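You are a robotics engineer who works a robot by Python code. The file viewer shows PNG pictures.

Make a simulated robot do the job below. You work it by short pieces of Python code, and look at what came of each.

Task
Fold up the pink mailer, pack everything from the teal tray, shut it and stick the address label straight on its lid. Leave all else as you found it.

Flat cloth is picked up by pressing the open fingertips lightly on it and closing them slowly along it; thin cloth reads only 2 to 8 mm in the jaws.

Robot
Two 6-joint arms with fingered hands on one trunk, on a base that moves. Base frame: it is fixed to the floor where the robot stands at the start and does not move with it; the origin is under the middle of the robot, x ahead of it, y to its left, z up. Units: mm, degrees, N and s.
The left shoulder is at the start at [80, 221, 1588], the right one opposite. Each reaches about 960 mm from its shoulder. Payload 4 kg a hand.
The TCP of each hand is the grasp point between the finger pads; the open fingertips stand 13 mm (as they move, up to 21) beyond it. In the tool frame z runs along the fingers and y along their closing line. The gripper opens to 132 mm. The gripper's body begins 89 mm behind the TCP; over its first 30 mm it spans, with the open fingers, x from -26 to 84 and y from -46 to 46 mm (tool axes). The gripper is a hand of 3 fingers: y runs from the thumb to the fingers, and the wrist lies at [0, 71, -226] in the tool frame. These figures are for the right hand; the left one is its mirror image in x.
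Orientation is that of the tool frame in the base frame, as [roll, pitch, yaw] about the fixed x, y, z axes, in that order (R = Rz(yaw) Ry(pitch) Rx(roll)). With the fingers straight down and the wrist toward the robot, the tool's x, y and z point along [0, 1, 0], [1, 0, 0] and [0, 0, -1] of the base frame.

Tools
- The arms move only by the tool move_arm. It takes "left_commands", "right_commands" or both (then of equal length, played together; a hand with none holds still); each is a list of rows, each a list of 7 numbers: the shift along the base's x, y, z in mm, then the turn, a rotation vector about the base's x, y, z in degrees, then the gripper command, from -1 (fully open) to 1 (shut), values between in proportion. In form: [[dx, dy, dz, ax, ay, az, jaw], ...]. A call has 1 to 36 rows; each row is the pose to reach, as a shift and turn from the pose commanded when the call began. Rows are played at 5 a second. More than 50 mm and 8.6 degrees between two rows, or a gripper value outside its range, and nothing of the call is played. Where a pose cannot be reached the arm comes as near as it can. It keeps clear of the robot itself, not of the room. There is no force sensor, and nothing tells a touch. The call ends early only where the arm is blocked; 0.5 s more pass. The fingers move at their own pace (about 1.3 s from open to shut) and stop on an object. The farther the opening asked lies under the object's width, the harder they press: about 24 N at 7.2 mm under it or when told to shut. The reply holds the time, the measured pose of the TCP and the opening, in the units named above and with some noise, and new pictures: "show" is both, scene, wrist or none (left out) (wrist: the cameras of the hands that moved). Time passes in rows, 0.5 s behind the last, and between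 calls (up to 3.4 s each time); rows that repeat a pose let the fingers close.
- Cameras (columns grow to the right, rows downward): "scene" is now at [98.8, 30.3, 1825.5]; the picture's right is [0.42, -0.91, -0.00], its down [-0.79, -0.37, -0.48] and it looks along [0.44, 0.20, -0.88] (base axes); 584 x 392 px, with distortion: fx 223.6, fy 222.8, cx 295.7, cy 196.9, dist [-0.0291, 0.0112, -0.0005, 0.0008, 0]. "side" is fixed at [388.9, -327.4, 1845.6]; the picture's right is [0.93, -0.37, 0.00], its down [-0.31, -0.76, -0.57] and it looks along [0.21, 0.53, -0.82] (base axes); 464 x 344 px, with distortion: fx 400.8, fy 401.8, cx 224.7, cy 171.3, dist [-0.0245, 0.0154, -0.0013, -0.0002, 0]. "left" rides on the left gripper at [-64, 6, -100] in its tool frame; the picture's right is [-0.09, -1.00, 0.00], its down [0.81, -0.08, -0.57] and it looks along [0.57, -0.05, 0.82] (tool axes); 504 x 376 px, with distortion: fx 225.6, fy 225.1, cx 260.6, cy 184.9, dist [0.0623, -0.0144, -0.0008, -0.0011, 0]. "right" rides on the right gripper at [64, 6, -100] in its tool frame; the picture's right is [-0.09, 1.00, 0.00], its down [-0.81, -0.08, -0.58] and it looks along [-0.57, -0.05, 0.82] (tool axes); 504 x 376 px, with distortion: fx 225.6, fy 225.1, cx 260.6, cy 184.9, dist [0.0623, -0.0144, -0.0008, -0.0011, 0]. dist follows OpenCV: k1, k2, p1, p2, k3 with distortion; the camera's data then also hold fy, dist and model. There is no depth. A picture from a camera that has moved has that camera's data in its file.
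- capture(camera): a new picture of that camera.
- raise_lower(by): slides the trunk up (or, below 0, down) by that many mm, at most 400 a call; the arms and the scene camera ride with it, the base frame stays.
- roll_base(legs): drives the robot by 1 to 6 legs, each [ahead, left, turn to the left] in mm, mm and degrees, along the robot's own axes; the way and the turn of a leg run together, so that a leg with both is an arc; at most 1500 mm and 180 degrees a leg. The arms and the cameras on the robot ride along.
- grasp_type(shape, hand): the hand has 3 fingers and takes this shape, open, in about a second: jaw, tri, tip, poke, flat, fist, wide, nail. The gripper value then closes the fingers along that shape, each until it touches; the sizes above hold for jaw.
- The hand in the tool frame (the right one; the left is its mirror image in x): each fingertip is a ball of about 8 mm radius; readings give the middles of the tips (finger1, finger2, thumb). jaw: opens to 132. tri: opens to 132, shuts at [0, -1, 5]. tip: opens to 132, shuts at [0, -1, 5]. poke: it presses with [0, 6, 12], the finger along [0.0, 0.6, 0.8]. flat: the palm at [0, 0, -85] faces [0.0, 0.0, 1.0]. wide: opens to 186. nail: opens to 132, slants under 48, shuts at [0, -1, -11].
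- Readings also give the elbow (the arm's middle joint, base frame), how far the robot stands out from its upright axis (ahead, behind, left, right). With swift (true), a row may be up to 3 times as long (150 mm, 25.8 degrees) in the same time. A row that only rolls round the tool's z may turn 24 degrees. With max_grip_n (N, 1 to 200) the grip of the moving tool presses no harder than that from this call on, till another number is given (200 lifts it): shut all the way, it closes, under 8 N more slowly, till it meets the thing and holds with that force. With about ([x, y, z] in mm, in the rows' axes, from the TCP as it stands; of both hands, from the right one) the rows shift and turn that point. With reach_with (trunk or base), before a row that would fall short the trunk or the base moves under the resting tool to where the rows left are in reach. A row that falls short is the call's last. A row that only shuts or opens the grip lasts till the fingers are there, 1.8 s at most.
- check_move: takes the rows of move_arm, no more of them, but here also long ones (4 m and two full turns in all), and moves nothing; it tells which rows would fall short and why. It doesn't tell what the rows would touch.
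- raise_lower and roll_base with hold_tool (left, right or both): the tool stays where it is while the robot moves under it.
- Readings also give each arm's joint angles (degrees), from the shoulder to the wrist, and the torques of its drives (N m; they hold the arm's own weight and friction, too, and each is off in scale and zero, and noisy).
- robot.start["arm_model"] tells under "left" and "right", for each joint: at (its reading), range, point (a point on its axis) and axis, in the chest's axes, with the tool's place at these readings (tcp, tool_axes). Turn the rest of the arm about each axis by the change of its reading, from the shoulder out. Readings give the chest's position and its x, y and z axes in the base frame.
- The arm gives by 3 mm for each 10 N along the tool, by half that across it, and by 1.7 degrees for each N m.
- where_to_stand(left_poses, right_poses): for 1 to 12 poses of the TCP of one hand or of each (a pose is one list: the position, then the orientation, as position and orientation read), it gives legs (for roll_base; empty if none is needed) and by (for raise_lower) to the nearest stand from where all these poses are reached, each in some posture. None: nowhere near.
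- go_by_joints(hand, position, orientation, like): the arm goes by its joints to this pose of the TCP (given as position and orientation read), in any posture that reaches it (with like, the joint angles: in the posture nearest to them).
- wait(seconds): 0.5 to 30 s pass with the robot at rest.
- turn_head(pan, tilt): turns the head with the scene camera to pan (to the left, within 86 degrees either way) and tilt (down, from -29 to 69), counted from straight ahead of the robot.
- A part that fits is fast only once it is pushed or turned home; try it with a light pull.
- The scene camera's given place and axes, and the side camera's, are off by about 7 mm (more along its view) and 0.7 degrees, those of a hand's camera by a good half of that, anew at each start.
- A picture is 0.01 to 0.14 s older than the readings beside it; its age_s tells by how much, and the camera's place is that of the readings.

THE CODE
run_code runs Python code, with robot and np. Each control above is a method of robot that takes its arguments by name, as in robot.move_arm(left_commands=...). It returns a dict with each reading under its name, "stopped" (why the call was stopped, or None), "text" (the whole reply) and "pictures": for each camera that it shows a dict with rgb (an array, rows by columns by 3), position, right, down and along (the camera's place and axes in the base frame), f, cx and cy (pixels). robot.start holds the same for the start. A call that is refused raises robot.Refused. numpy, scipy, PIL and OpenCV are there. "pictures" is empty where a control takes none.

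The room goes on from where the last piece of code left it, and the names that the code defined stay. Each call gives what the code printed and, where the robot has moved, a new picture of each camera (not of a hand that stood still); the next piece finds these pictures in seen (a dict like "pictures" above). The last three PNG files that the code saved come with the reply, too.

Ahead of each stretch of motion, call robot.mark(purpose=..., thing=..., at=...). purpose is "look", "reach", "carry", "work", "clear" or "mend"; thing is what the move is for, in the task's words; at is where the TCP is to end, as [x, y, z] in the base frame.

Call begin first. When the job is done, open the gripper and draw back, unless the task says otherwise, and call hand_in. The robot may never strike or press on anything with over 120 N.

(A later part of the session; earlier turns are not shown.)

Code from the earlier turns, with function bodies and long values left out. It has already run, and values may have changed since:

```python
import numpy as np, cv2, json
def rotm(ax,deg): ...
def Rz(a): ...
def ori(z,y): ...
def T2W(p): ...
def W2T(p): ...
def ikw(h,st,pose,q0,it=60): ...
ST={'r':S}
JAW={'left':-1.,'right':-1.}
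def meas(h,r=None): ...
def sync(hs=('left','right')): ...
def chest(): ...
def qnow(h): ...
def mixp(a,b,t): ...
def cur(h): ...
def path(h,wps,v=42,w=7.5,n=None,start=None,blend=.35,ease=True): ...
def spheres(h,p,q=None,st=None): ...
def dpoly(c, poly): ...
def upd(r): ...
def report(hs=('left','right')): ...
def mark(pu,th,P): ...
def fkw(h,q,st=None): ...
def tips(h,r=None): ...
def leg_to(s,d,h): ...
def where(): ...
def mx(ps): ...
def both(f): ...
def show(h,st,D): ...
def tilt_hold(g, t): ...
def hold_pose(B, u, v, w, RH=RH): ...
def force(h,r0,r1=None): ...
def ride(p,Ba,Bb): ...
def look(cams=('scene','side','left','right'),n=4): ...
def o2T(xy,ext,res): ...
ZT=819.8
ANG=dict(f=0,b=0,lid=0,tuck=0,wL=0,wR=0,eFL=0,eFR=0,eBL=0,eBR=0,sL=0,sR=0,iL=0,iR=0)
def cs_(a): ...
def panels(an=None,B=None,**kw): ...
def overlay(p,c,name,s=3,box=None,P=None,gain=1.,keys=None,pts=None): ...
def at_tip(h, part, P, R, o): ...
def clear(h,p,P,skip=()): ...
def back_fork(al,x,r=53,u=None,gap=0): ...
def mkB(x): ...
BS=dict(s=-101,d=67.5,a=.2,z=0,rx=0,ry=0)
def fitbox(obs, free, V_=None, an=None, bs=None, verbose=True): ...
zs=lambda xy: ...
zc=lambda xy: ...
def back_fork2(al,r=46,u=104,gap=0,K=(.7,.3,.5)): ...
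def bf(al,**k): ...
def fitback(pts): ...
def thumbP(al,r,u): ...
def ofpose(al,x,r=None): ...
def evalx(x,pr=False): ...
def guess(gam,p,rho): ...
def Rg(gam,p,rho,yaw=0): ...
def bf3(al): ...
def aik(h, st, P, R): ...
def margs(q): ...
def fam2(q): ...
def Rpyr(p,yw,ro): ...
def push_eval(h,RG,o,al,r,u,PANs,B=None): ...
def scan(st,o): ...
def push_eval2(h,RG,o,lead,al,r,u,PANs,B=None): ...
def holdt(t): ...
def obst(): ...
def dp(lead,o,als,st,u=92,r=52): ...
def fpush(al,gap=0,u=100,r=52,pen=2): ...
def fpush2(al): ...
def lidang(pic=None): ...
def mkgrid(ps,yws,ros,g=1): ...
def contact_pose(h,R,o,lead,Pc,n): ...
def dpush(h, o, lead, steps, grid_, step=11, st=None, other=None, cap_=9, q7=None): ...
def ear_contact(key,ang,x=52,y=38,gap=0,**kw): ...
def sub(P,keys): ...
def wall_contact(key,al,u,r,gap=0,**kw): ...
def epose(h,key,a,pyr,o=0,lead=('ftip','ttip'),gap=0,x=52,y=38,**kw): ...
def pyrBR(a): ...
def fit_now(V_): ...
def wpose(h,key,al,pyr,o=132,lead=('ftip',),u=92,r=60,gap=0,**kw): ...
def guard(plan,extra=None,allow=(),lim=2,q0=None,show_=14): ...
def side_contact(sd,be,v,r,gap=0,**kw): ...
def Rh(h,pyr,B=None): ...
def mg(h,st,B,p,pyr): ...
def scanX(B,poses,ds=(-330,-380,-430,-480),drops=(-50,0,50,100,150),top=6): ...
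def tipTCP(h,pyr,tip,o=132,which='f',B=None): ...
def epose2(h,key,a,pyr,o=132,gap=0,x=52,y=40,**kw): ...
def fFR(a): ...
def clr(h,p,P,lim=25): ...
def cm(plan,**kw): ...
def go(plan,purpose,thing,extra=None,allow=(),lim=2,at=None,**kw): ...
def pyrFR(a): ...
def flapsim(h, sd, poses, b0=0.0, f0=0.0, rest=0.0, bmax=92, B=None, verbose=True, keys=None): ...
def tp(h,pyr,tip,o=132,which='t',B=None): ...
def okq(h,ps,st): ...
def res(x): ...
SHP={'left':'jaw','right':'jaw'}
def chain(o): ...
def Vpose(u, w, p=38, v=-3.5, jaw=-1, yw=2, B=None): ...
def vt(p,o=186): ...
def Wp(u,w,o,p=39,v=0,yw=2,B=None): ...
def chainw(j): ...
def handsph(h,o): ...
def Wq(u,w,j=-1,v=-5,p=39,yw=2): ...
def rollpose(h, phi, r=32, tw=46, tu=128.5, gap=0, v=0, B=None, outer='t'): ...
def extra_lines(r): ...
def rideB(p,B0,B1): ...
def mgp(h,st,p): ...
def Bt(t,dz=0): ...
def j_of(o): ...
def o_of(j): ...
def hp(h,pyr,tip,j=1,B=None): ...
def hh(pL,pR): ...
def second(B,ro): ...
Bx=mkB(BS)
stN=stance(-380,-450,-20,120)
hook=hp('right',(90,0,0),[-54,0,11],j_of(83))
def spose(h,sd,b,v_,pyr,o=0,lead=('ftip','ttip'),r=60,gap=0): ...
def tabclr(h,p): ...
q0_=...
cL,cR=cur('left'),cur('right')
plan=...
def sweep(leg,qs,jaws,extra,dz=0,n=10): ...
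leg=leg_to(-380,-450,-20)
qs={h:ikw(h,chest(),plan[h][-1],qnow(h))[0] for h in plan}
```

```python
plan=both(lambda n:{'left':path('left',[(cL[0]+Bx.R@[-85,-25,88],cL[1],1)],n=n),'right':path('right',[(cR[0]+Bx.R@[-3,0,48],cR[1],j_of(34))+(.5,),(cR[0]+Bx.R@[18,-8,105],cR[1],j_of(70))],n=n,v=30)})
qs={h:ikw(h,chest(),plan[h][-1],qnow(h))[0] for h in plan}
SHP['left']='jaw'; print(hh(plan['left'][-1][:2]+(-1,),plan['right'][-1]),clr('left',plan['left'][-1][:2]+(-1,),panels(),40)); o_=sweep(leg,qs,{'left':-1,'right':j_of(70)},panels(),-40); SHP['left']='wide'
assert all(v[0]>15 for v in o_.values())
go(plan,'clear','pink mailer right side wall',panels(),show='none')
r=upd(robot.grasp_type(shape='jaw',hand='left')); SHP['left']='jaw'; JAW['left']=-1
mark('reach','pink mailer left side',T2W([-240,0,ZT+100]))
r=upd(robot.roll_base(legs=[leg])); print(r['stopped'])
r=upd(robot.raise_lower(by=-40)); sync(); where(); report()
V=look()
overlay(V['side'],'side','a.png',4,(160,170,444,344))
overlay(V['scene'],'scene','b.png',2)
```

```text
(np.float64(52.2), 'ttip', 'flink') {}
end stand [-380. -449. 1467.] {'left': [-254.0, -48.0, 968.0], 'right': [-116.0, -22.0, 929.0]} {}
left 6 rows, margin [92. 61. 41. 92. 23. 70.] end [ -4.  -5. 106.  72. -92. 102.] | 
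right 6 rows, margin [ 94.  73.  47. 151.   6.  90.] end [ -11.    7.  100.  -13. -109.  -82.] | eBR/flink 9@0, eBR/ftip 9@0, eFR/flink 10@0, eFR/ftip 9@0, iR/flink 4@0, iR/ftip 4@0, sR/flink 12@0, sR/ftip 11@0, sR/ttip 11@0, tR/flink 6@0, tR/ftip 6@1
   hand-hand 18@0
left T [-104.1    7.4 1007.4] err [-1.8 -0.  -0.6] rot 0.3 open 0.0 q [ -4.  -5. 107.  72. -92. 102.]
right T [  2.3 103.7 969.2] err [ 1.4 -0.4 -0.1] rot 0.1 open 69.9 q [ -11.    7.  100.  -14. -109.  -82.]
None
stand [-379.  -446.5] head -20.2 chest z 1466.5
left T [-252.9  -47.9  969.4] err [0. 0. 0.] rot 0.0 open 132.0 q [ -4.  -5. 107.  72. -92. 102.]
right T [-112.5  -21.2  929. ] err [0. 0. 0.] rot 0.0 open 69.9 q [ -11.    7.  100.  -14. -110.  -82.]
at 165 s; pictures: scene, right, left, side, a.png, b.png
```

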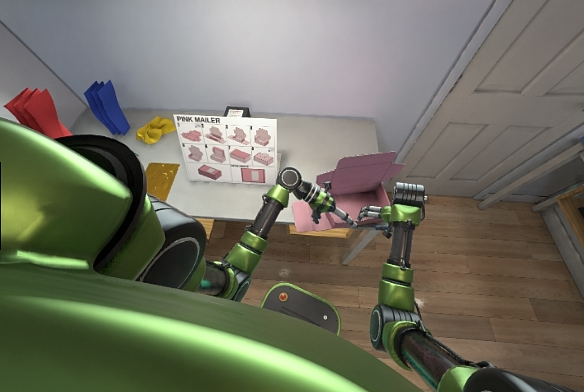

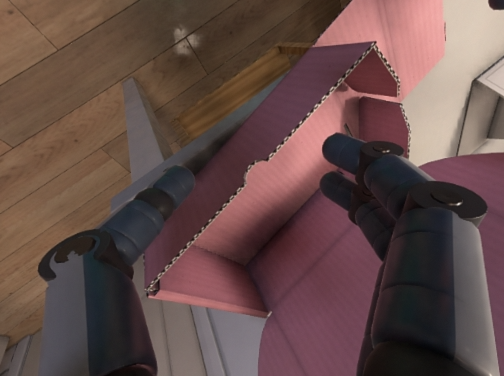

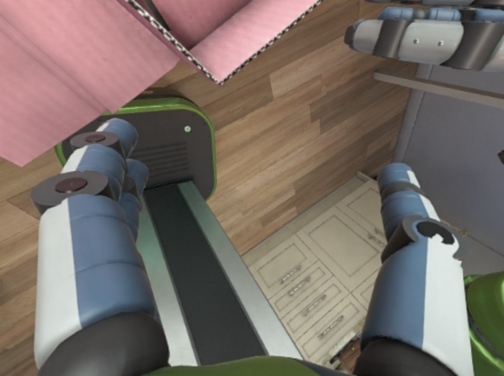

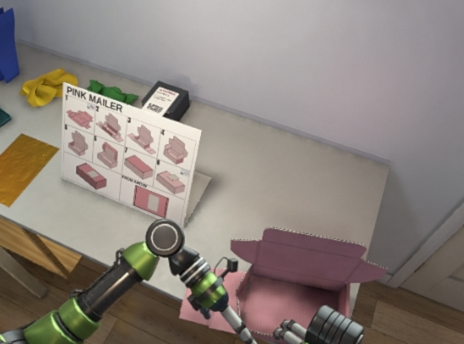

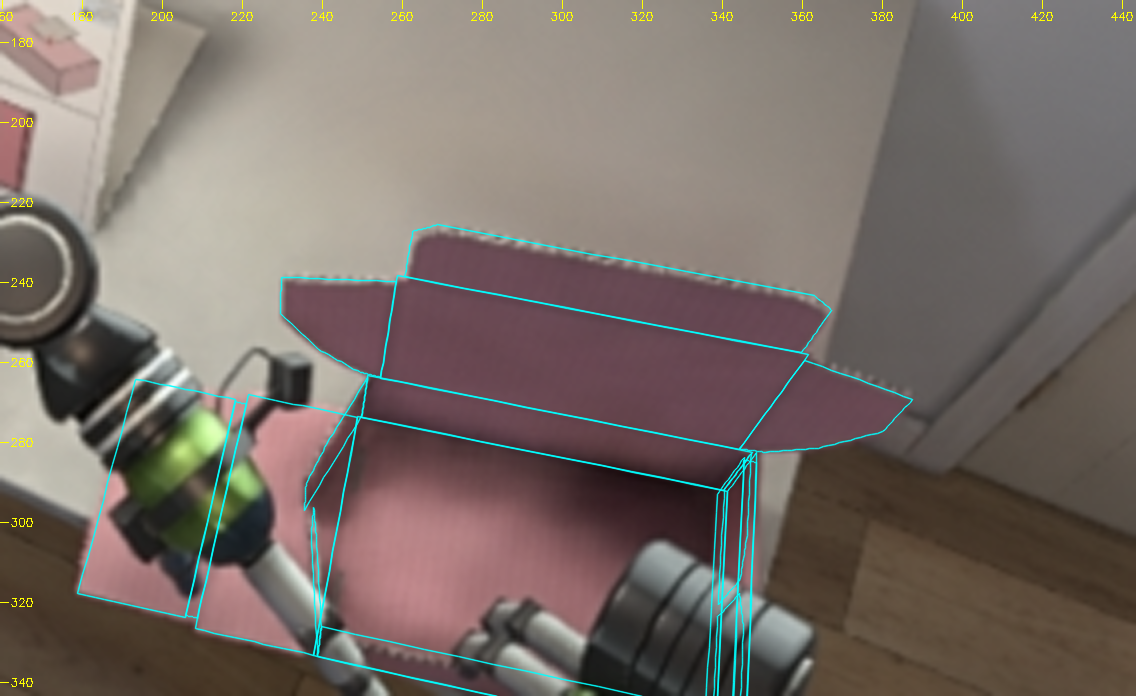

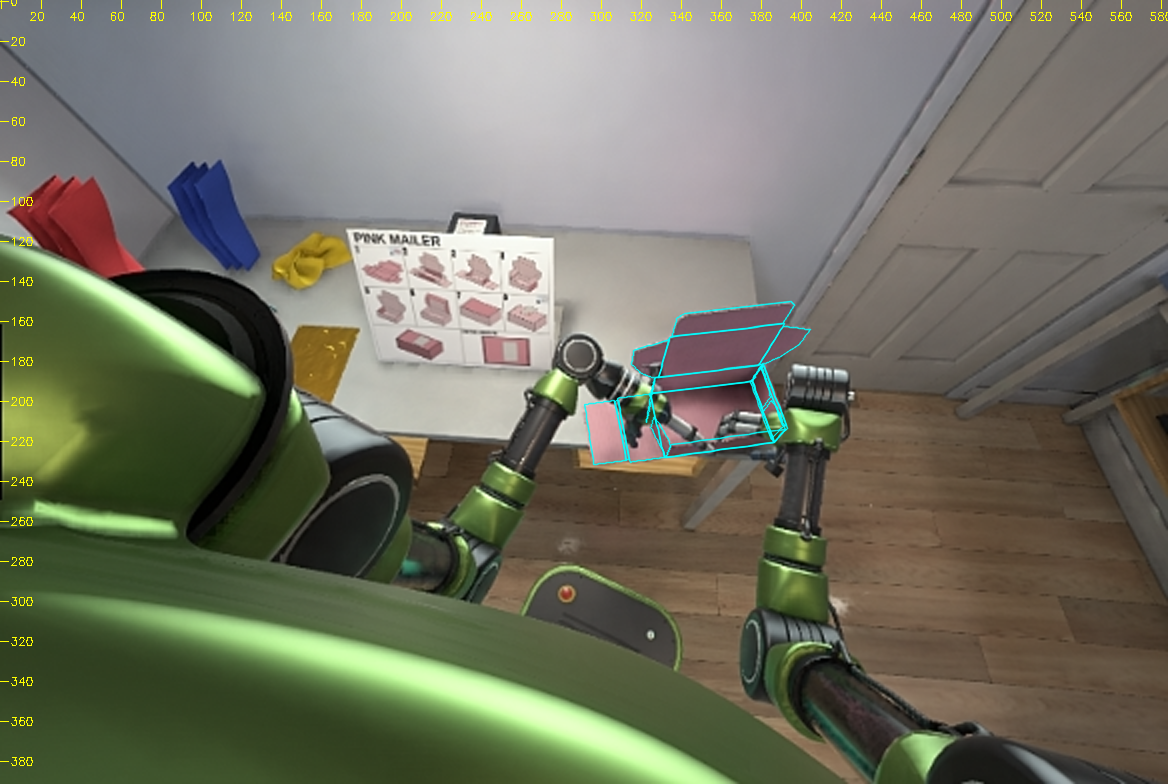

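```python
overlay(V['right'],'right','a.png',3,(120,0,470,340),None,1.4,keys=['f','b','eFL','eBL','base','sL','iL','tR','iR'])
overlay(V['left'],'left','b.png',3,(0,0,340,190),None,1.1,keys=['f','eFL','base','sL','iL'])
```

```text
at 165 s; pictures: a.png, b.png
```

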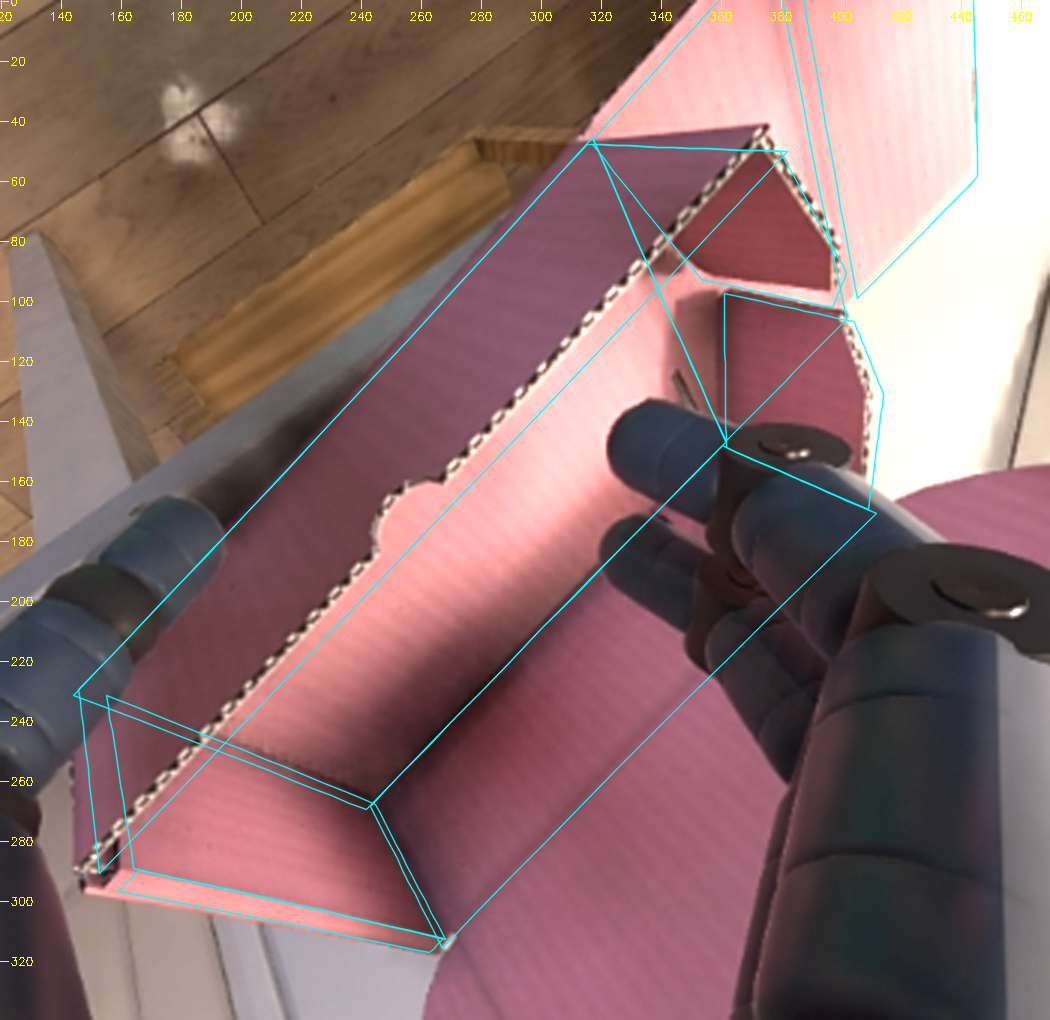

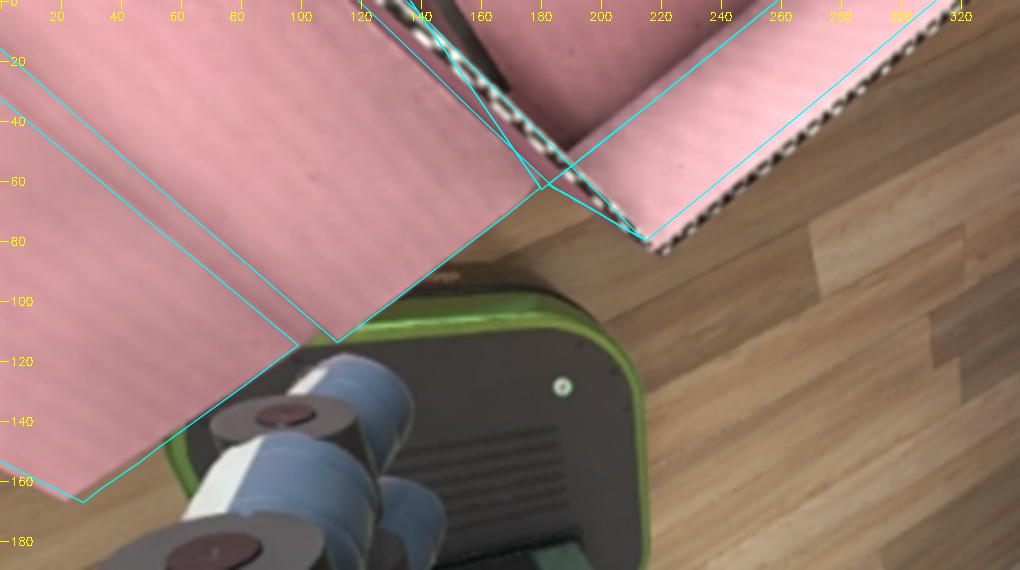

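```python
ob=[('right','f',3,(374,43)),('right','f',2,(146,289)),('right','f',0,(315,46)),('right','eFL',2,(398.5,96.5)),('right','eBL',2,(402,104)),('right','eBL',1,(361,97)),('right','b',2,(269,313)),('right','iL',2,(445.5,58)),('right','base',2,(243,267)),
('left','f',3,(220,84)),('left','f',(2,3),(300,19)),('left','sL',3,(112,112.5)),('left','iL',3,(22,166)),('left','eFL',(3,4),(160,30))]
an,bs=fitbox(ob,['s','d','a','f','b','eFL','eBL']); BS.update(bs); ANG.update(an); Bx=mkB(BS)
P=panels(); print([Bx.inv(P[k][i]).round(1).tolist() for k in('eFL','eBL') for i in(1,2)])
def hookp(uf,o,w,pitch=90,v=-1):
    # fingers' tip centres at uf; w = height of the lower tip
    R=Rh('right',(pitch,0,0)); y=8.3+o/2; F=Bx.R.T@R@[0,y,5]; T=Bx.R.T@R@[0,-y,4]
    return (Bx.p([uf-F[0],v,w-min(F[2],T[2])]),R,j_of(o))
h0=hookp(-166,132,100,88); h1=hookp(-168,132,22,88); h2=hookp(-168,132,8.5,88)
h3=hookp(-126,90,8.5,87.5); h4=hookp(-104,68,8,87); h5=hookp(-104,68,5.5,90.6)
for p in(h1,h2,h3,h4,h5):
    y=8.3+o_of(p[2])/2; print(Bx.inv(p[0]+np.array([[0,y,5],[0,-y,4]])@p[1].T).round(1).tolist(),mgp('right',chest(),p)[0],clr('right',p,P,14))
print(chain(68).round(1), clr('right',h5,panels(sL=85,eFL=112,eBL=112),14))
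```

```text
{'s': '-139.0±1.0', 'd': '81.0±1.6', 'a': '12.4±0.4', 'f': '85.2±1.6', 'b': '92.4±1.6', 'eFL': '75.0±1.8', 'eBL': '69.4±2.2'} rms 0.58 max 1.6
[[-137.0, -7.0, 9.9], [-137.0, -11.5, 63.2], [-143.7, 8.6, 1.2], [-143.7, 6.4, 54.6]]
[[-168.0, -1.0, 26.2], [-19.5, -1.0, 22.0]] 25 {'base': 10, 'eFL': 6, 'eBL': 3}
[[-168.0, -1.0, 12.7], [-19.5, -1.0, 8.5]] 27 {'base': -3, 'eFL': 1, 'eBL': -2, 'sL': 2}
[[-126.0, -1.0, 12.2], [-19.5, -1.0, 8.5]] 29 {'base': -3, 'eFL': -1, 'eBL': 4, 'lid': 12, 'tuck': 10, 'sL': 1}
[[-104.0, -1.0, 11.4], [-19.5, -1.0, 8.0]] 30 {'base': -4, 'lid': 9, 'wL': 12, 'tuck': 6, 'sL': 10}
[[-104.0, -1.0, 5.5], [-188.6, -1.0, 5.6]] 28 {'base': -6, 'lid': 7, 'wL': -15, 'tuck': 5, 'sL': -6, 'tL': -3, 'iL': 4}
[[ 32.  -90. ]
 [ 50.7 -48.1]
 [ 49.  -17.1]
 [ 42.3   5. ]] {'base': -6, 'eFL': -6, 'eBL': -7, 'lid': 7, 'wL': -15, 'tuck': 5, 'sL': 7, 'tL': 7, 'iL': -36}
at 165 s; pictures: none, as the robot has not moved
```

```python
def hookp(uf,o,w,lean=0,v=-3,tilt=5):
    R=Bx.R@rotm([1,0,0],tilt)@rotm([0,1,0],lean)@ori([0,0,-1],[-1,0,0]); y=8.3+o/2; L_=Bx.R.T@R; F=[L_@[x,y,5] for x in(12,-12)]; T=L_@[0,-y,4]; Fm=(F[0]+F[1])/2
    return (Bx.p([uf-Fm[0],v-Fm[1],w-min(F[0][2],F[1][2],T[2])]),R,j_of(o))
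h0=hookp(-160,132,104,2); h1=hookp(-167,132,30,2); h2=hookp(-167,132,8.5,2)
h3=hookp(-134,99,8.5,2.6); h4=hookp(-102,67,8,3.2); h5=hookp(-102,67,4.5,0)
for p in(h1,h2,h3,h4,h5):
    y=8.3+o_of(p[2])/2; print(Bx.inv(p[0]+np.array([[12,y,5],[-12,y,5],[0,-y,4]])@p[1].T).round(1).tolist(),mgp('right',chest(),p)[0],clr('right',p,P,14))
print(clr('right',h5,panels(sL=85,eFL=110,eBL=110),14))
PYL=(4,-22,245)
l0=spose('left','L',-11,-63,PYL,132,('ftip',),r=63); l1=(l0[0]+Bx.R@[-22,-48,-4],l0[1],-1); l2=(l0[0]+Bx.R@[-35,-75,55],Rh('left',(22,-10,225)),-1)
cR=cur('right'); viaR=mixp(cR,h0,.5); viaR=(viaR[0]+[0,0,14],viaR[1],viaR[2])
plL=path('left',[l2+(.5,),l1+(.5,),l0],v=38,w=8)
plR=path('right',[viaR+(.5,),h0+(.4,),h1+(.3,),h2],v=30,w=7,n=len(plL)); plR+=[mixp(h2,h3,.5),h3,mixp(h3,h4,.5),h4,h4,h5]
plan={'right':plR,'left':plL}
guard(plan,P,allow=[('right',k,'*') for k in('eFL','eBL','base','table','sL')]); print(cm(plan)[:80])
```

```text
[[-167.0, -15.0, 33.1], [-167.0, 9.0, 35.2], [-18.5, -2.6, 30.0]] 26 {'eFL': 7, 'eBL': 5}
[[-167.0, -15.0, 11.6], [-167.0, 9.0, 13.7], [-18.5, -2.6, 8.5]] 29 {'base': -3, 'eFL': -2, 'eBL': -3, 'sL': 1}
[[-134.0, -15.0, 11.7], [-134.0, 9.0, 13.8], [-18.5, -2.6, 8.5]] 31 {'base': -3, 'eFL': -9, 'eBL': -1, 'sL': 1}
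[[-102.0, -15.0, 10.6], [-102.0, 9.0, 12.7], [-18.5, -2.7, 8.0]] 32 {'base': -4, 'sL': 11}
[[-102.0, -15.0, 4.5], [-102.0, 9.0, 6.6], [-18.4, -3.1, 6.5]] 32 {'base': -6, 'eFL': 12, 'sL': 9}
{'base': -6, 'eFL': -2, 'eBL': -1, 'sL': 3, 'tL': 9, 'iL': 13}
left 18 rows, margin [97. 36. 37. 44. 26. 76.] end [ -6. -11.  52. 116. -85. -31.] | iL/flink 9@11, sL/flink 8@11, sL/ftip 12@11, tL/flink 9@11, tablefront/ftip 11@11
right 18 rows, margin [ 70.  74.  48. 124.   6.  81.] end [-34.  19.  65. -40. -83. -82.] | 
   hand-hand 43@11
every row is in reach
left fingertips at the last pose, as now bent (base frame)
at 165 s; pictures: scene, side
```

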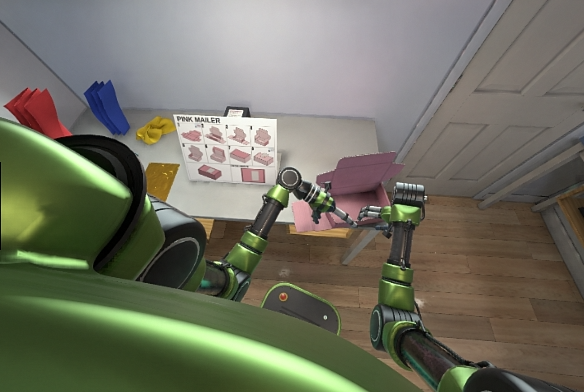

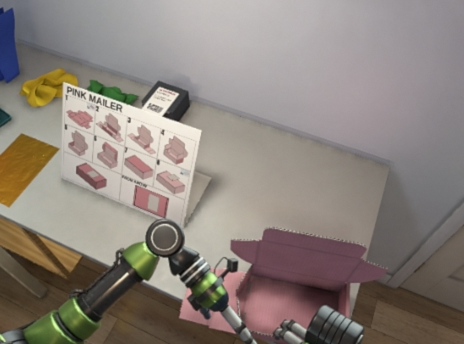

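```python
h1=hookp(-167,132,30,2.6); h2=hookp(-167,132,7,2.6); h3=hookp(-134,99,7,3.4); h4=hookp(-102,67,7,4.4); h5=hookp(-102,67,4.5,0)
plR=path('right',[viaR+(.5,),h0+(.4,),h1+(.3,),h2],v=30,w=7,n=len(plL)); plR+=[mixp(h2,h3,.5),h3,mixp(h3,h4,.5),h4,h5]
plan={'right':plR,'left':plL}; r0=ST['r']
r=go(plan,'work','pink mailer left ears',P,allow=[('right',k,'*') for k in('eFL','eBL','base','table','sL')],show='none',max_grip_n=40)
V=look(); print(Bx.inv(tips('right')).round(1),Bx.inv(tips('left')).round(1),force('right',r0)[0].round(1))
P2=panels(eFL=110,eBL=110)
overlay(V['right'],'right','a.png',2,None,P2,1.4,keys=['f','b','eFL','eBL','base','sL'])
overlay(V['left'],'left','b.png',2,None,P2,1.3,keys=['f','eFL','eBL','base','sL','iL'])
overlay(V['side'],'side','c.png',4,(160,170,444,344),P2)
```

```text
left 17 rows, margin [97. 36. 37. 44. 26. 76.] end [ -6. -11.  52. 116. -85. -31.] | iL/flink 9@11, sL/flink 8@11, sL/ftip 12@11, tL/flink 9@11, tablefront/ftip 11@11
right 17 rows, margin [ 71.  74.  48. 124.   6.  81.] end [-34.  19.  65. -40. -83. -82.] | 
   hand-hand 43@11
right T [-197.2   67.2  838.1] err [1.7 1.9 7.8] rot 0.3 open 69.2 q [-34.  19.  67. -40. -84. -83.]
left T [-261.1  -79.5  820.7] err [ 3.2 -0.9 -1.1] rot 0.4 open 132.0 q [ -7. -10.  51. 118. -84. -32.]
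[[-100.7  -12.    12.9]
 [ -99.4   10.9   15.2]
 [ -14.    -0.3   14.4]] [[-177.6  -63.   -19.2]
 [-174.   -72.7  -41.5]
 [-122.5 -190.9   32.4]] [ -3.1   2.4 -18. ]
at 170 s; pictures: scene, right, left, side, a.png, b.png, c.png
```

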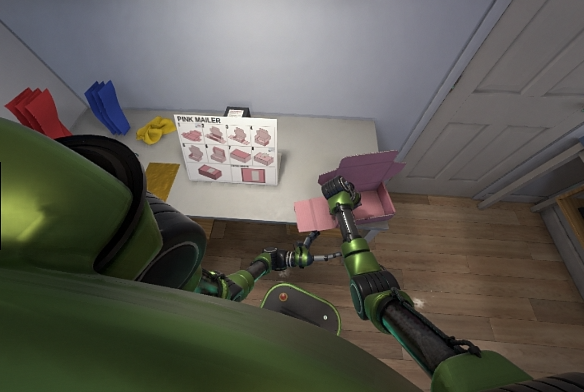

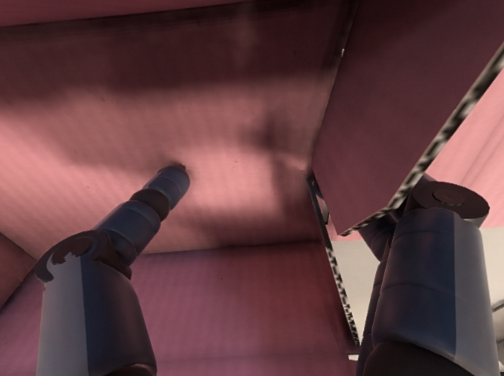

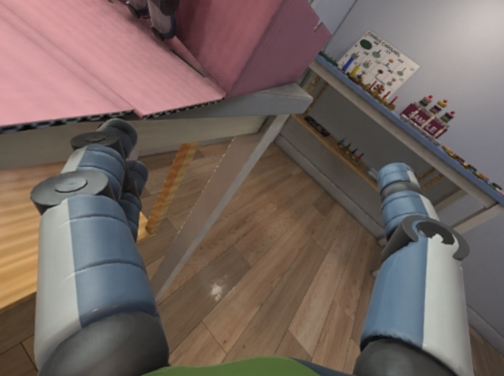

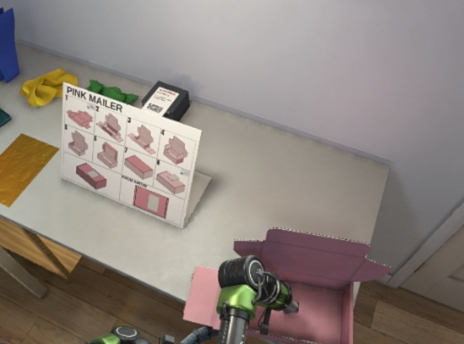

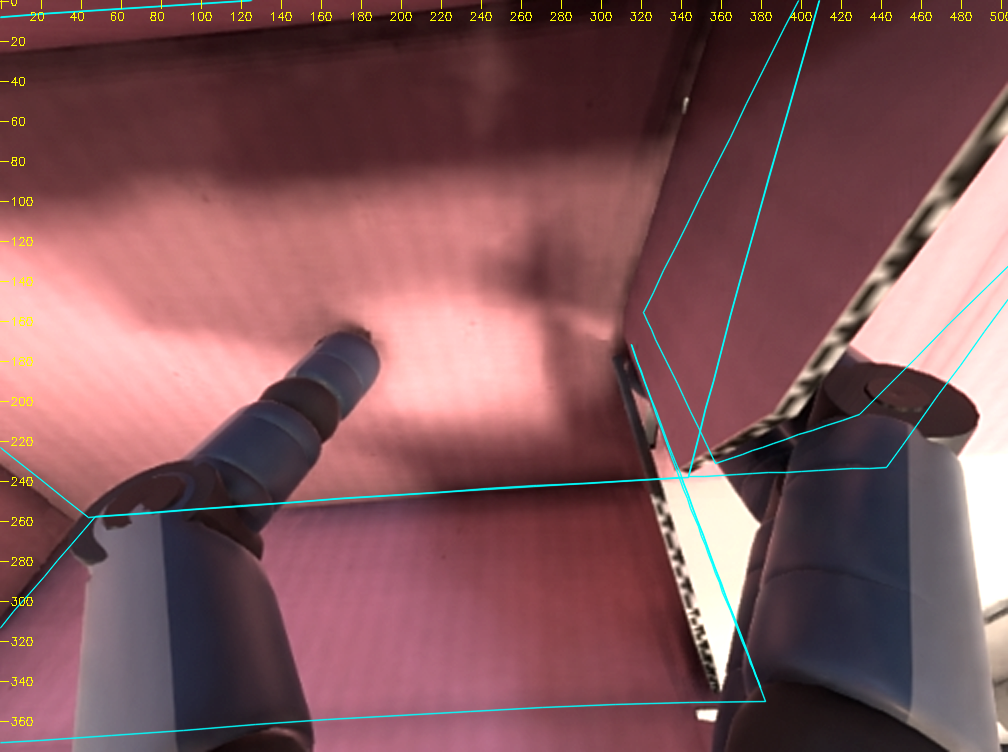

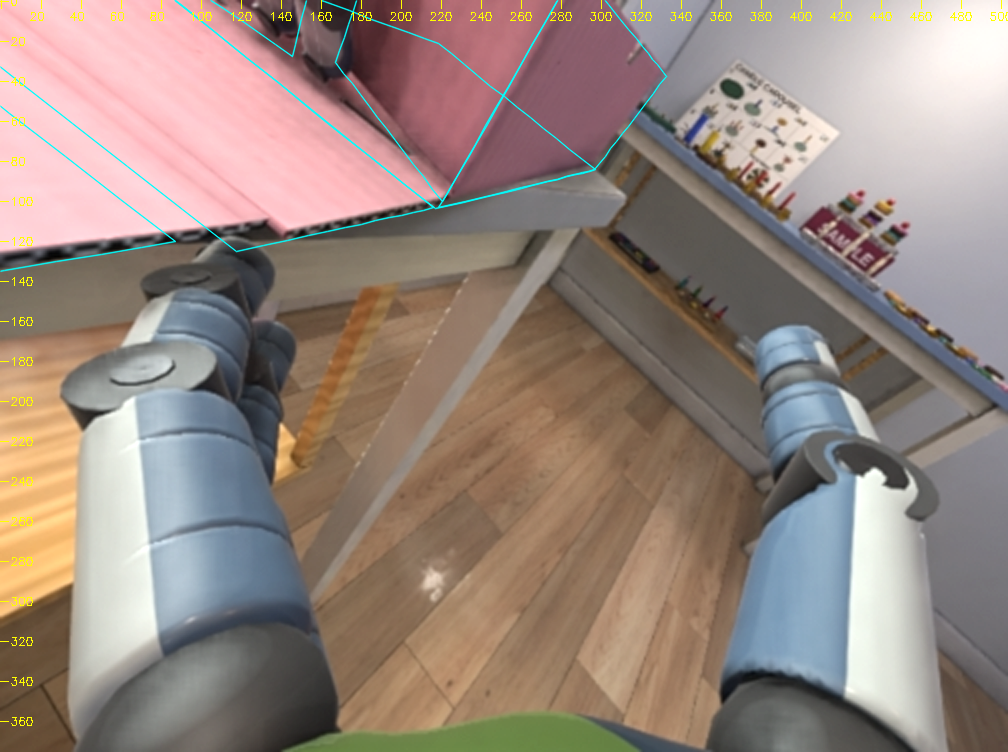

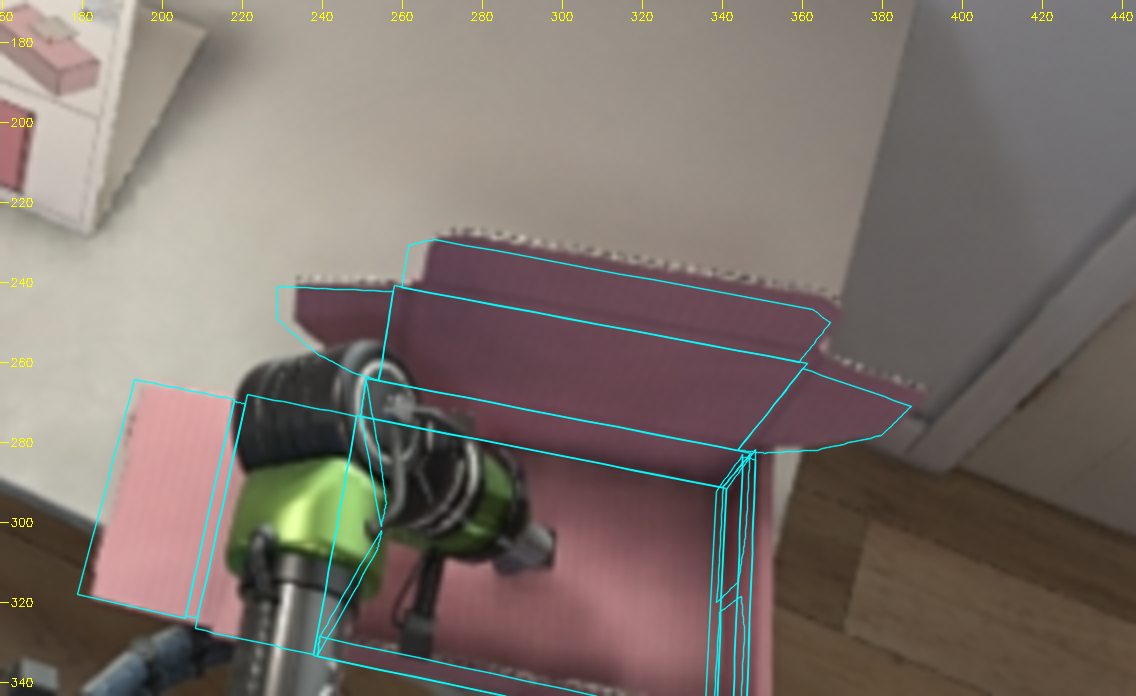

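```python
ob=[('left','sL',3,(141,115.5)),('left','sL',0,(223,99)),('side','wL',4,(233.5,239)),('side','wR',4,(391.5,266.5)),('side','iL',2,(195.5,266)),('side','iL',3,(182,319)),('right','base',(2,3),(240,246)),('right','base',(0,1),(150,11)),('right','eFL',1,(312,168)),('right','eFL',2,(341,234)),('right','eBL',2,(326,235)),('right','b',3,(358,352))]
a0=dict(ANG); a0.update(eFL=100,eBL=100)
an,bs=fitbox(ob,['s','d','a','b','eFL','eBL'],an=a0); BS.update(bs); ANG.update(an); Bx=mkB(BS)
print(Bx.inv(tips('right')).round(1),Bx.inv(tips('left')).round(1))
hk=meas('right')+(j_of(69),); print([(b,clr('right',hk,sub(panels(sL=b),['sL','tL','iL']),12)) for b in(70,75,80,85)])
LW=[(0,-64,(4,-22,245)),(14,-61,(4,-22,245)),(30,-56,(4,-21,243)),(46,-50,(4,-20,240)),(62,-45,(4,-18,238)),(79,-42,(4,-17,236))]
wp=[spose('left','L',b,v_,py,132,('ftip',),r=60)+(.5,) for b,v_,py in LW]
plL=path('left',wp,v=16,w=6); plan={'left':plL}
guard(plan,sub(panels(),['f','base','wL','b'])); print(cm(plan)[:40])
```

```text
{'s': '-128.7±1.4', 'd': '87.7±1.5', 'a': '13.4±0.5', 'b': '91.8±1.1', 'eFL': '104.0±1.8', 'eBL': '104.2±1.9'} rms 0.68 max 2.5
[[-112.5  -14.5   12.9]
 [-110.8    8.3   15.2]
 [ -25.6   -4.2   14.4]] [[-190.2  -64.2  -19.2]
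 [-186.8  -74.   -41.5]
 [-137.2 -193.    32.4]]
[(70, {'sL': 0}), (75, {'sL': -2, 'tL': 7}), (80, {'sL': -5, 'tL': 2, 'iL': 6}), (85, {'sL': -8, 'tL': -3, 'iL': -1})]
left 9 rows, margin [ 97.  50.  51.  44.  32. 141.] end [-10. -14.  73. 119. -78.  -8.] | table/flink 11@2, table/ftip 6@2, tablefront/flink 11@2, tablefront/ftip 6@2
   hand-hand 9@8
every row is in reach
left fingertips at
at 170 s; pictures: scene, side
```

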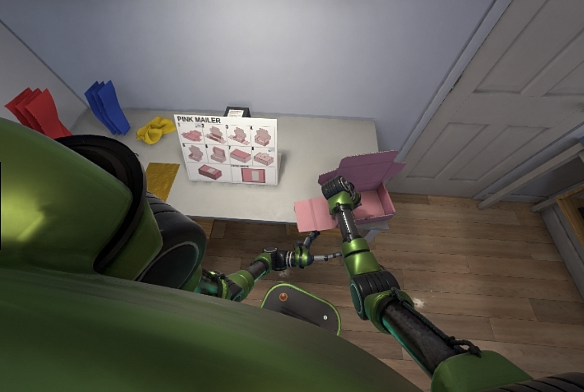

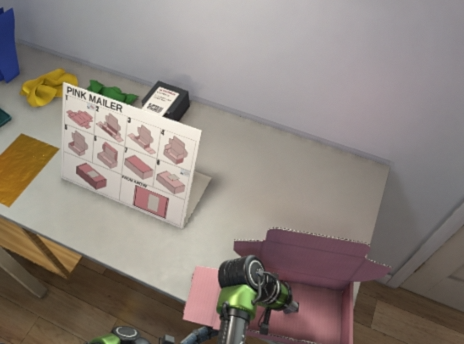

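```python
def about(p,pt,axis,deg,j=None):
    D=rotm(axis,deg); return (pt+D@(p[0]-pt),D@p[1],p[2] if j is None else j)
cR=cur('right'); th=cR[0]+cR[1]@[0,-8.3-o_of(cR[2])/2,4]; Vax=Bx.R@[0,1,0]
lean=[about(cR,th,Vax,a) for a in(2,5,8,11,13)]
hk=lean[-1]; print(Bx.inv(hk[0]+np.array([[0,42,5],[0,-42,4]])@hk[1].T).round(1),[(b,clr('right',(hk[0]+[0,0,7],)+hk[1:],sub(panels(sL=b),['sL','tL','iL']),12)) for b in(80,85,90)])
LW=[(0,-65,(4,-22,245)),(14,-62,(4,-22,245)),(30,-56,(4,-21,243)),(46,-50,(4,-20,240)),(64,-44,(4,-18,238)),(86,-40,(4,-17,236))]
wp=[spose('left','L',b,v_,py,132,('ftip',),r=60)+(.5,) for b,v_,py in LW]
plL=path('left',wp,v=15,w=6); plan={'left':plL,'right':lean}
r=go(plan,'work','pink mailer left side wall',sub(panels(),['f','wL','b','lid','tuck']),allow=[('right','table','*')],show='none')
V=look(); print(Bx.inv(tips('right')).round(1),Bx.inv(tips('left')).round(1),force('right',r0)[0].round(1))
P2=panels(sL=86,eFL=105,eBL=105)
overlay(V['right'],'right','a.png',2,None,P2,1.4,keys=['f','b','eFL','eBL','base','sL'])
overlay(V['left'],'left','b.png',2,None,P2,1.3,keys=['f','base','sL','iL'])
overlay(V['side'],'side','c.png',4,(160,170,444,344),P2)
```

```text
[[-111.9   -5.5   24.4]
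 [ -29.9   -7.     6.5]] [(80, {'sL': 4, 'tL': 12}), (85, {'sL': 1, 'tL': 6, 'iL': 7}), (90, {'sL': -4, 'tL': -1, 'iL': 1})]
left 11 rows, margin [ 96.  50.  51.  44.  32. 141.] end [ -8. -14.  78. 117. -78.  -4.] | table/flink 12@2, table/ftip 7@2, tablefront/flink 12@2, tablefront/ftip 7@2
right 11 rows, margin [ 74.  85.  63. 126.  33.  82.] end [-28.  19.  68. -27. -82. -90.] | 
   hand-hand 10@10
left T [-221.2  -30.1  929.7] err [ 0.8 -1.  -2.6] rot 0.9 open 132.0 q [ -9. -15.  78. 118. -76.  -4.]
right T [-195.5   67.8  846.8] err [1.7 2.1 7.2] rot 1.0 open 62.8 q [-28.  19.  70. -28. -83. -91.]
[[-110.   -15.2   29.3]
 [-109.1    8.    31.9]
 [ -30.8   -3.6   15.2]] [[-135.4  -27.1   76.8]
 [-135.1  -39.3   56. ]
 [ -91.4 -150.2  151.4]] [ -5.4   1.  -14.7]
at 173 s; pictures: scene, right, left, side, a.png, b.png, c.png
```

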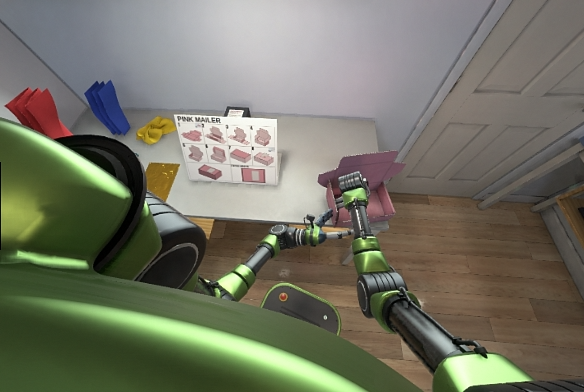

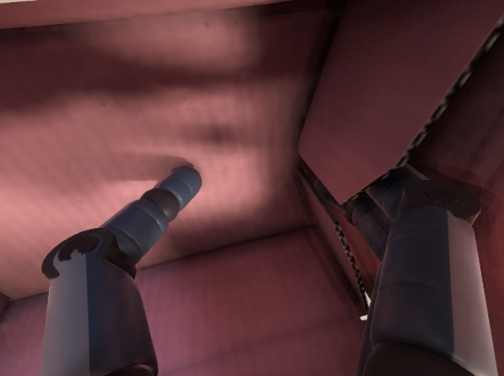

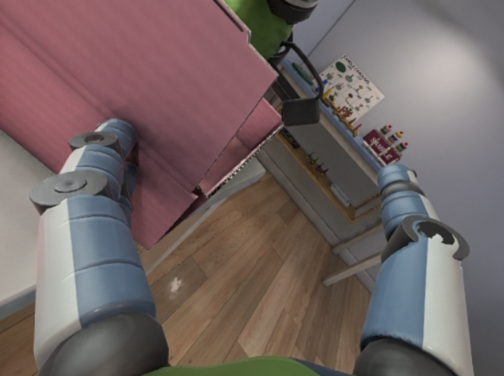

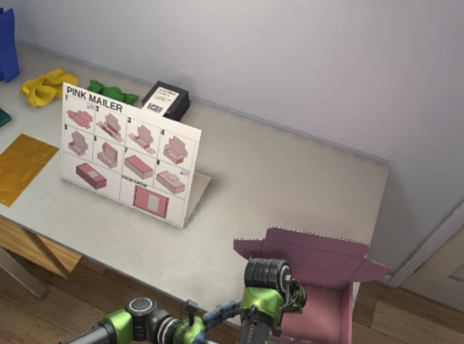

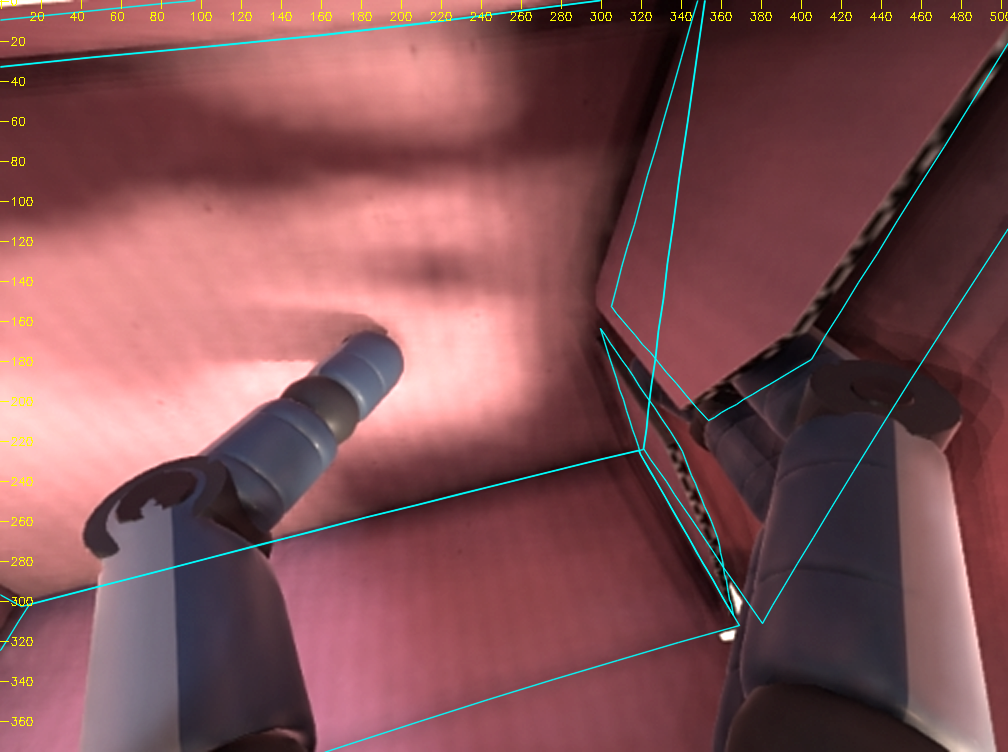

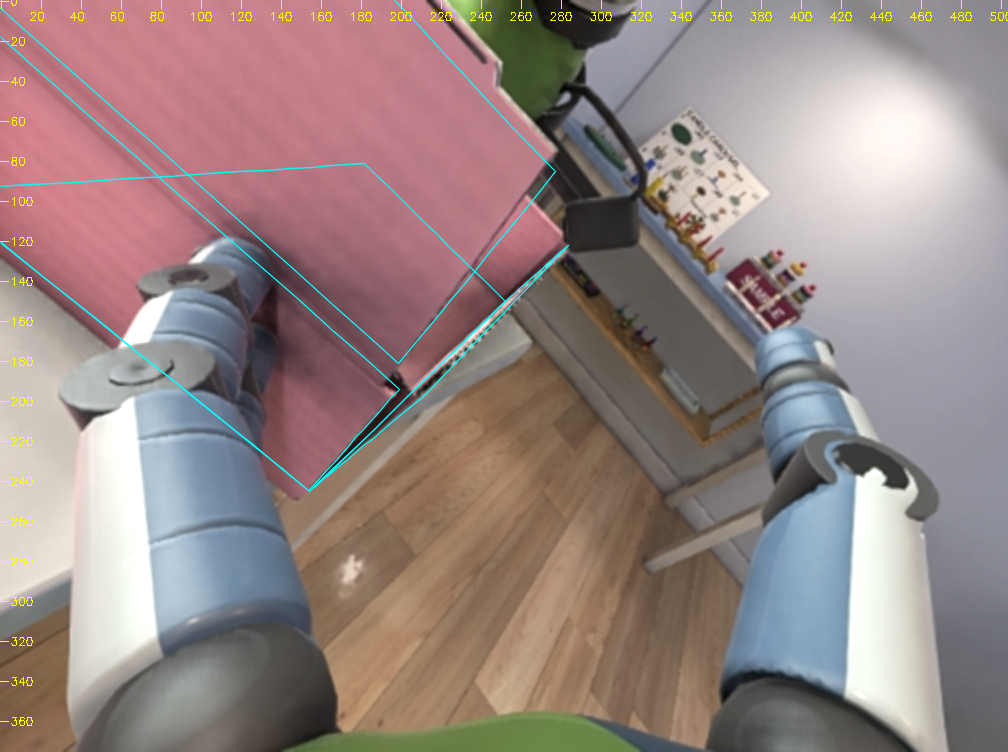

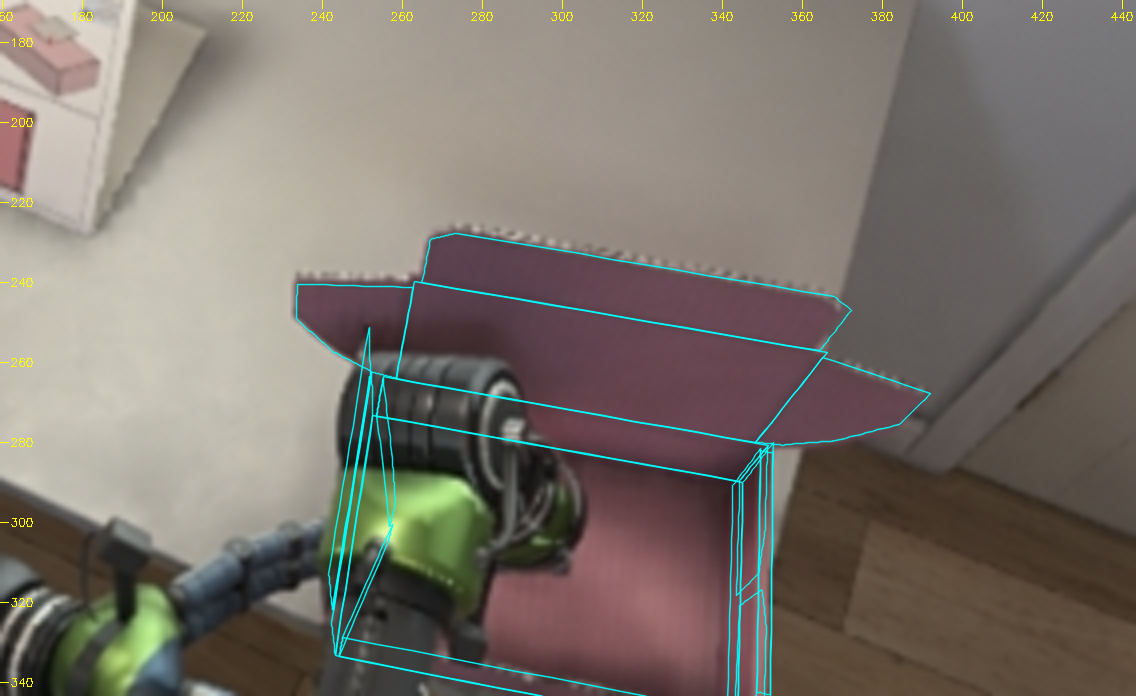

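```python
cR=cur('right'); th=cR[0]+cR[1]@[0,-8.3-o_of(cR[2])/2,4]
def leanp(a,o):
    R=rotm(Vax,a)@cR[1]; return (th-R@[0,-8.3-o/2,4],R,j_of(o))
plR=[leanp(a,o) for a,o in((4,68),(10,72),(16,77),(22,83),(27,90),(30,94))]
for p in plR: print(Bx.inv(p[0]+p[1]@[0,8.3+o_of(p[2])/2,5]).round(),end=' ')
lw=[tp('left',(3,-16,226),[-152,-32,58],132,'f')+(.5,),tp('left',(1,-15,206),[-178,-27,46],132,'f')+(.5,),tp('left',(-2,-14,180),[-206,-22,43],132,'f')]
cL=cur('left'); plL=[cL]*3+path('left',lw,v=20,w=7.8)
plR+=[plR[-1]]*(len(plL)-2-len(plR))
hold2=hp('right',(66,0,0),[18,-2,8],1); e=plR[-1]
up_=(e[0]+Bx.R@[6,0,20],e[1],j_of(60)); ov=hp('right',(60,0,0),[12,-2,38],1)
plR+=path('right',[up_+(.5,),ov+(.5,),hold2],start=e,n=6)+[hold2]
plan={'left':plL,'right':plR}
guard(plan,sub(panels(),['f','wL','b','lid','tuck','tR','iR']),allow=[('right','table','*')]); print(cm(plan)[:40])
dn=[]; prev=cL
for p in plL: dn+=[mixp(prev,p,t) for t in(.5,1)]; prev=p
print([min(clear('left',p,sub(panels(sL=b),['iL'])).values()).round() for p,b in zip(plL[2:],np.linspace(85,37,len(plL)-2))])
```

```text
[-111.   -6.   30.] [-112.   -5.   40.] [-112.   -5.   51.] [-112.   -5.   63.] [-112.   -5.   74.] [-112.   -5.   81.] left 17 rows, margin [ 95.  52.  63.  21.  21. 131.] end [ 12. -11.  65. 143. -93.  41.] | 
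right 17 rows, margin [ 81.  85.  47. 141.  29.  62.] end [ -14.   30.   49.  -16.  -75. -106.] | tuck/wrist 9@14
   hand-hand 13@0
every row is in reach
left fingertips at
[np.float64(-1.0), np.float64(1.0), np.float64(9.0), np.float64(15.0), np.float64(18.0), np.float64(20.0), np.float64(21.0), np.float64(19.0), np.float64(14.0), np.float64(7.0)]
at 173 s; pictures: scene, side
```

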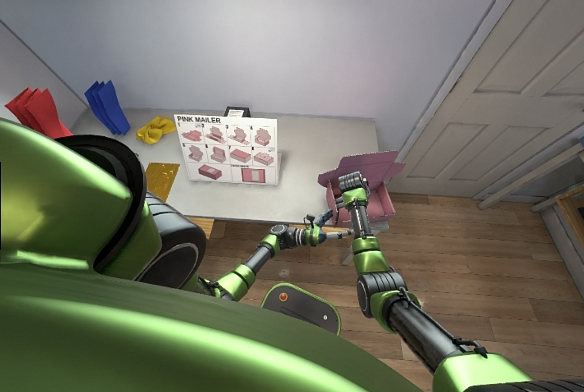

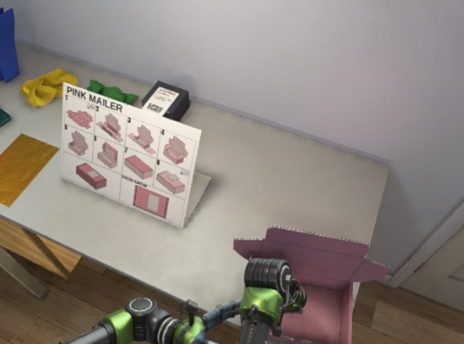

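```python
import inspect
for h in plan:
    print(h)
    for p in plan[h]:
        print(np.round(Bx.inv(p[0]) if hasattr(Bx,'inv') else p[0],0), round(p[2],2))
print([m for m in dir(Bx) if not m.startswith('_')])
print(guard(plan,sub(panels(),['f','wL','b','lid','tuck','tR','iR']),[('right','table','*')]))
print(cm(plan))
```

```text
left
[-118.  -93.  112.] -1.0
[-118.  -93.  112.] -1.0
[-118.  -93.  112.] -1.0
[-127.  -89.  111.] -1.0
[-141.  -82.  111.] -1.0
[-154.  -73.  111.] -1.0
[-166.  -64.  112.] -1.0
[-178.  -55.  113.] -1.0
[-190.  -45.  115.] -1.0
[-201.  -35.  116.] -1.0
[-209.  -27.  117.] -1.0
[-213.  -24.  117.] -1.0
right
[-69.  -7.  23.] -0.03
[-69.  -7.  28.] -0.09
[-69.  -7.  33.] -0.17
[-69.  -7.  38.] -0.26
[-68.  -6.  44.] -0.36
[-68.  -6.  47.] -0.42
[-68.  -6.  47.] -0.42
[-68.  -6.  47.] -0.42
[-68.  -6.  47.] -0.42
[-68.  -6.  47.] -0.42
[-66.  -6.  54.] -0.24
[-55.  -6.  62.] 0.11
[-32.  -5.  57.] 0.45
[-3. -3. 47.] 0.79
[17. -2. 27.] 1.0
[20. -2. 13.] 1.0
[20. -2. 13.] 1
['R', 'a', 'inv', 'o', 'p', 'pose']
left 17 rows, margin [ 95.  52.  63.  21.  21. 131.] end [ 12. -11.  65. 143. -93.  41.] | 
right 17 rows, margin [ 81.  85.  47. 141.  29.  62.] end [ -14.   30.   49.  -16.  -75. -106.] | tuck/wrist 9@14
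   hand-hand 13@0
True
every row is in reach
left fingertips at the last pose, as now bent (base frame): [[488.0, -24.0, 861.0], [479.0, -47.0, 859.0], [478.0, -34.0, 1011.0]]
right fingertips at the last pose, as now bent (base frame): [[643.0, -131.0, 843.0], [656.0, -111.0, 844.0], [712.0, -161.0, 812.0]]
at 173 s; pictures: scene, side
```

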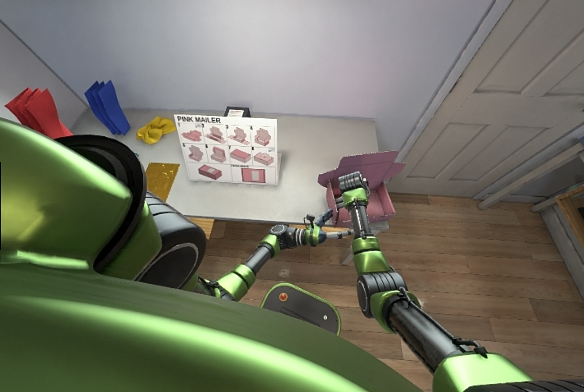

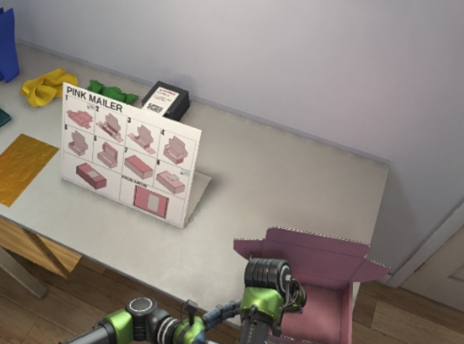

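```python
r0=ST['r']
r=go(plan,'work','pink mailer left side wall',sub(panels(),['f','wL','b','lid','tuck','tR','iR']),allow=[('right','table','*')],show='none')
print(tips('left'),tips('right'))
V=look()
ANG['sL']=37
overlay(V['side'],'side','a.png',3,(200,190,464,344),panels(),1.2)
overlay(V['scene'],'scene','b.png',5,(260,130,430,260),panels(),1.2)
overlay(V['left'],'left','c.png',2,None,panels(),1.2)
```

```text
left 17 rows, margin [ 95.  52.  63.  21.  21. 131.] end [ 12. -11.  65. 143. -93.  41.] | 
right 17 rows, margin [ 81.  85.  47. 141.  29.  62.] end [ -14.   30.   49.  -16.  -75. -106.] | tuck/wrist 9@14
   hand-hand 13@0
left T [-328.6   16.4  935.3] err [ 2.3 -0.7 -1.6] rot 0.2 open 131.8 q [ 12. -11.  64. 143. -93.  40.]
right T [-106.5   92.4  835.2] err [ 2.9 -0.3  2.8] rot 0.3 open 0.0 q [ -14.   30.   52.  -16.  -76. -107.]
[[ 489.2  -25.8  861.5]
 [ 481.8  -48.   861.9]
 [ 478.9  -34.7 1010.3]] [[ 673.  -148.6  832.2]
 [ 685.2 -128.3  833.4]
 [ 686.4 -143.2  832.2]]
at 178 s; pictures: scene, right, left, side, a.png, b.png, c.png
```

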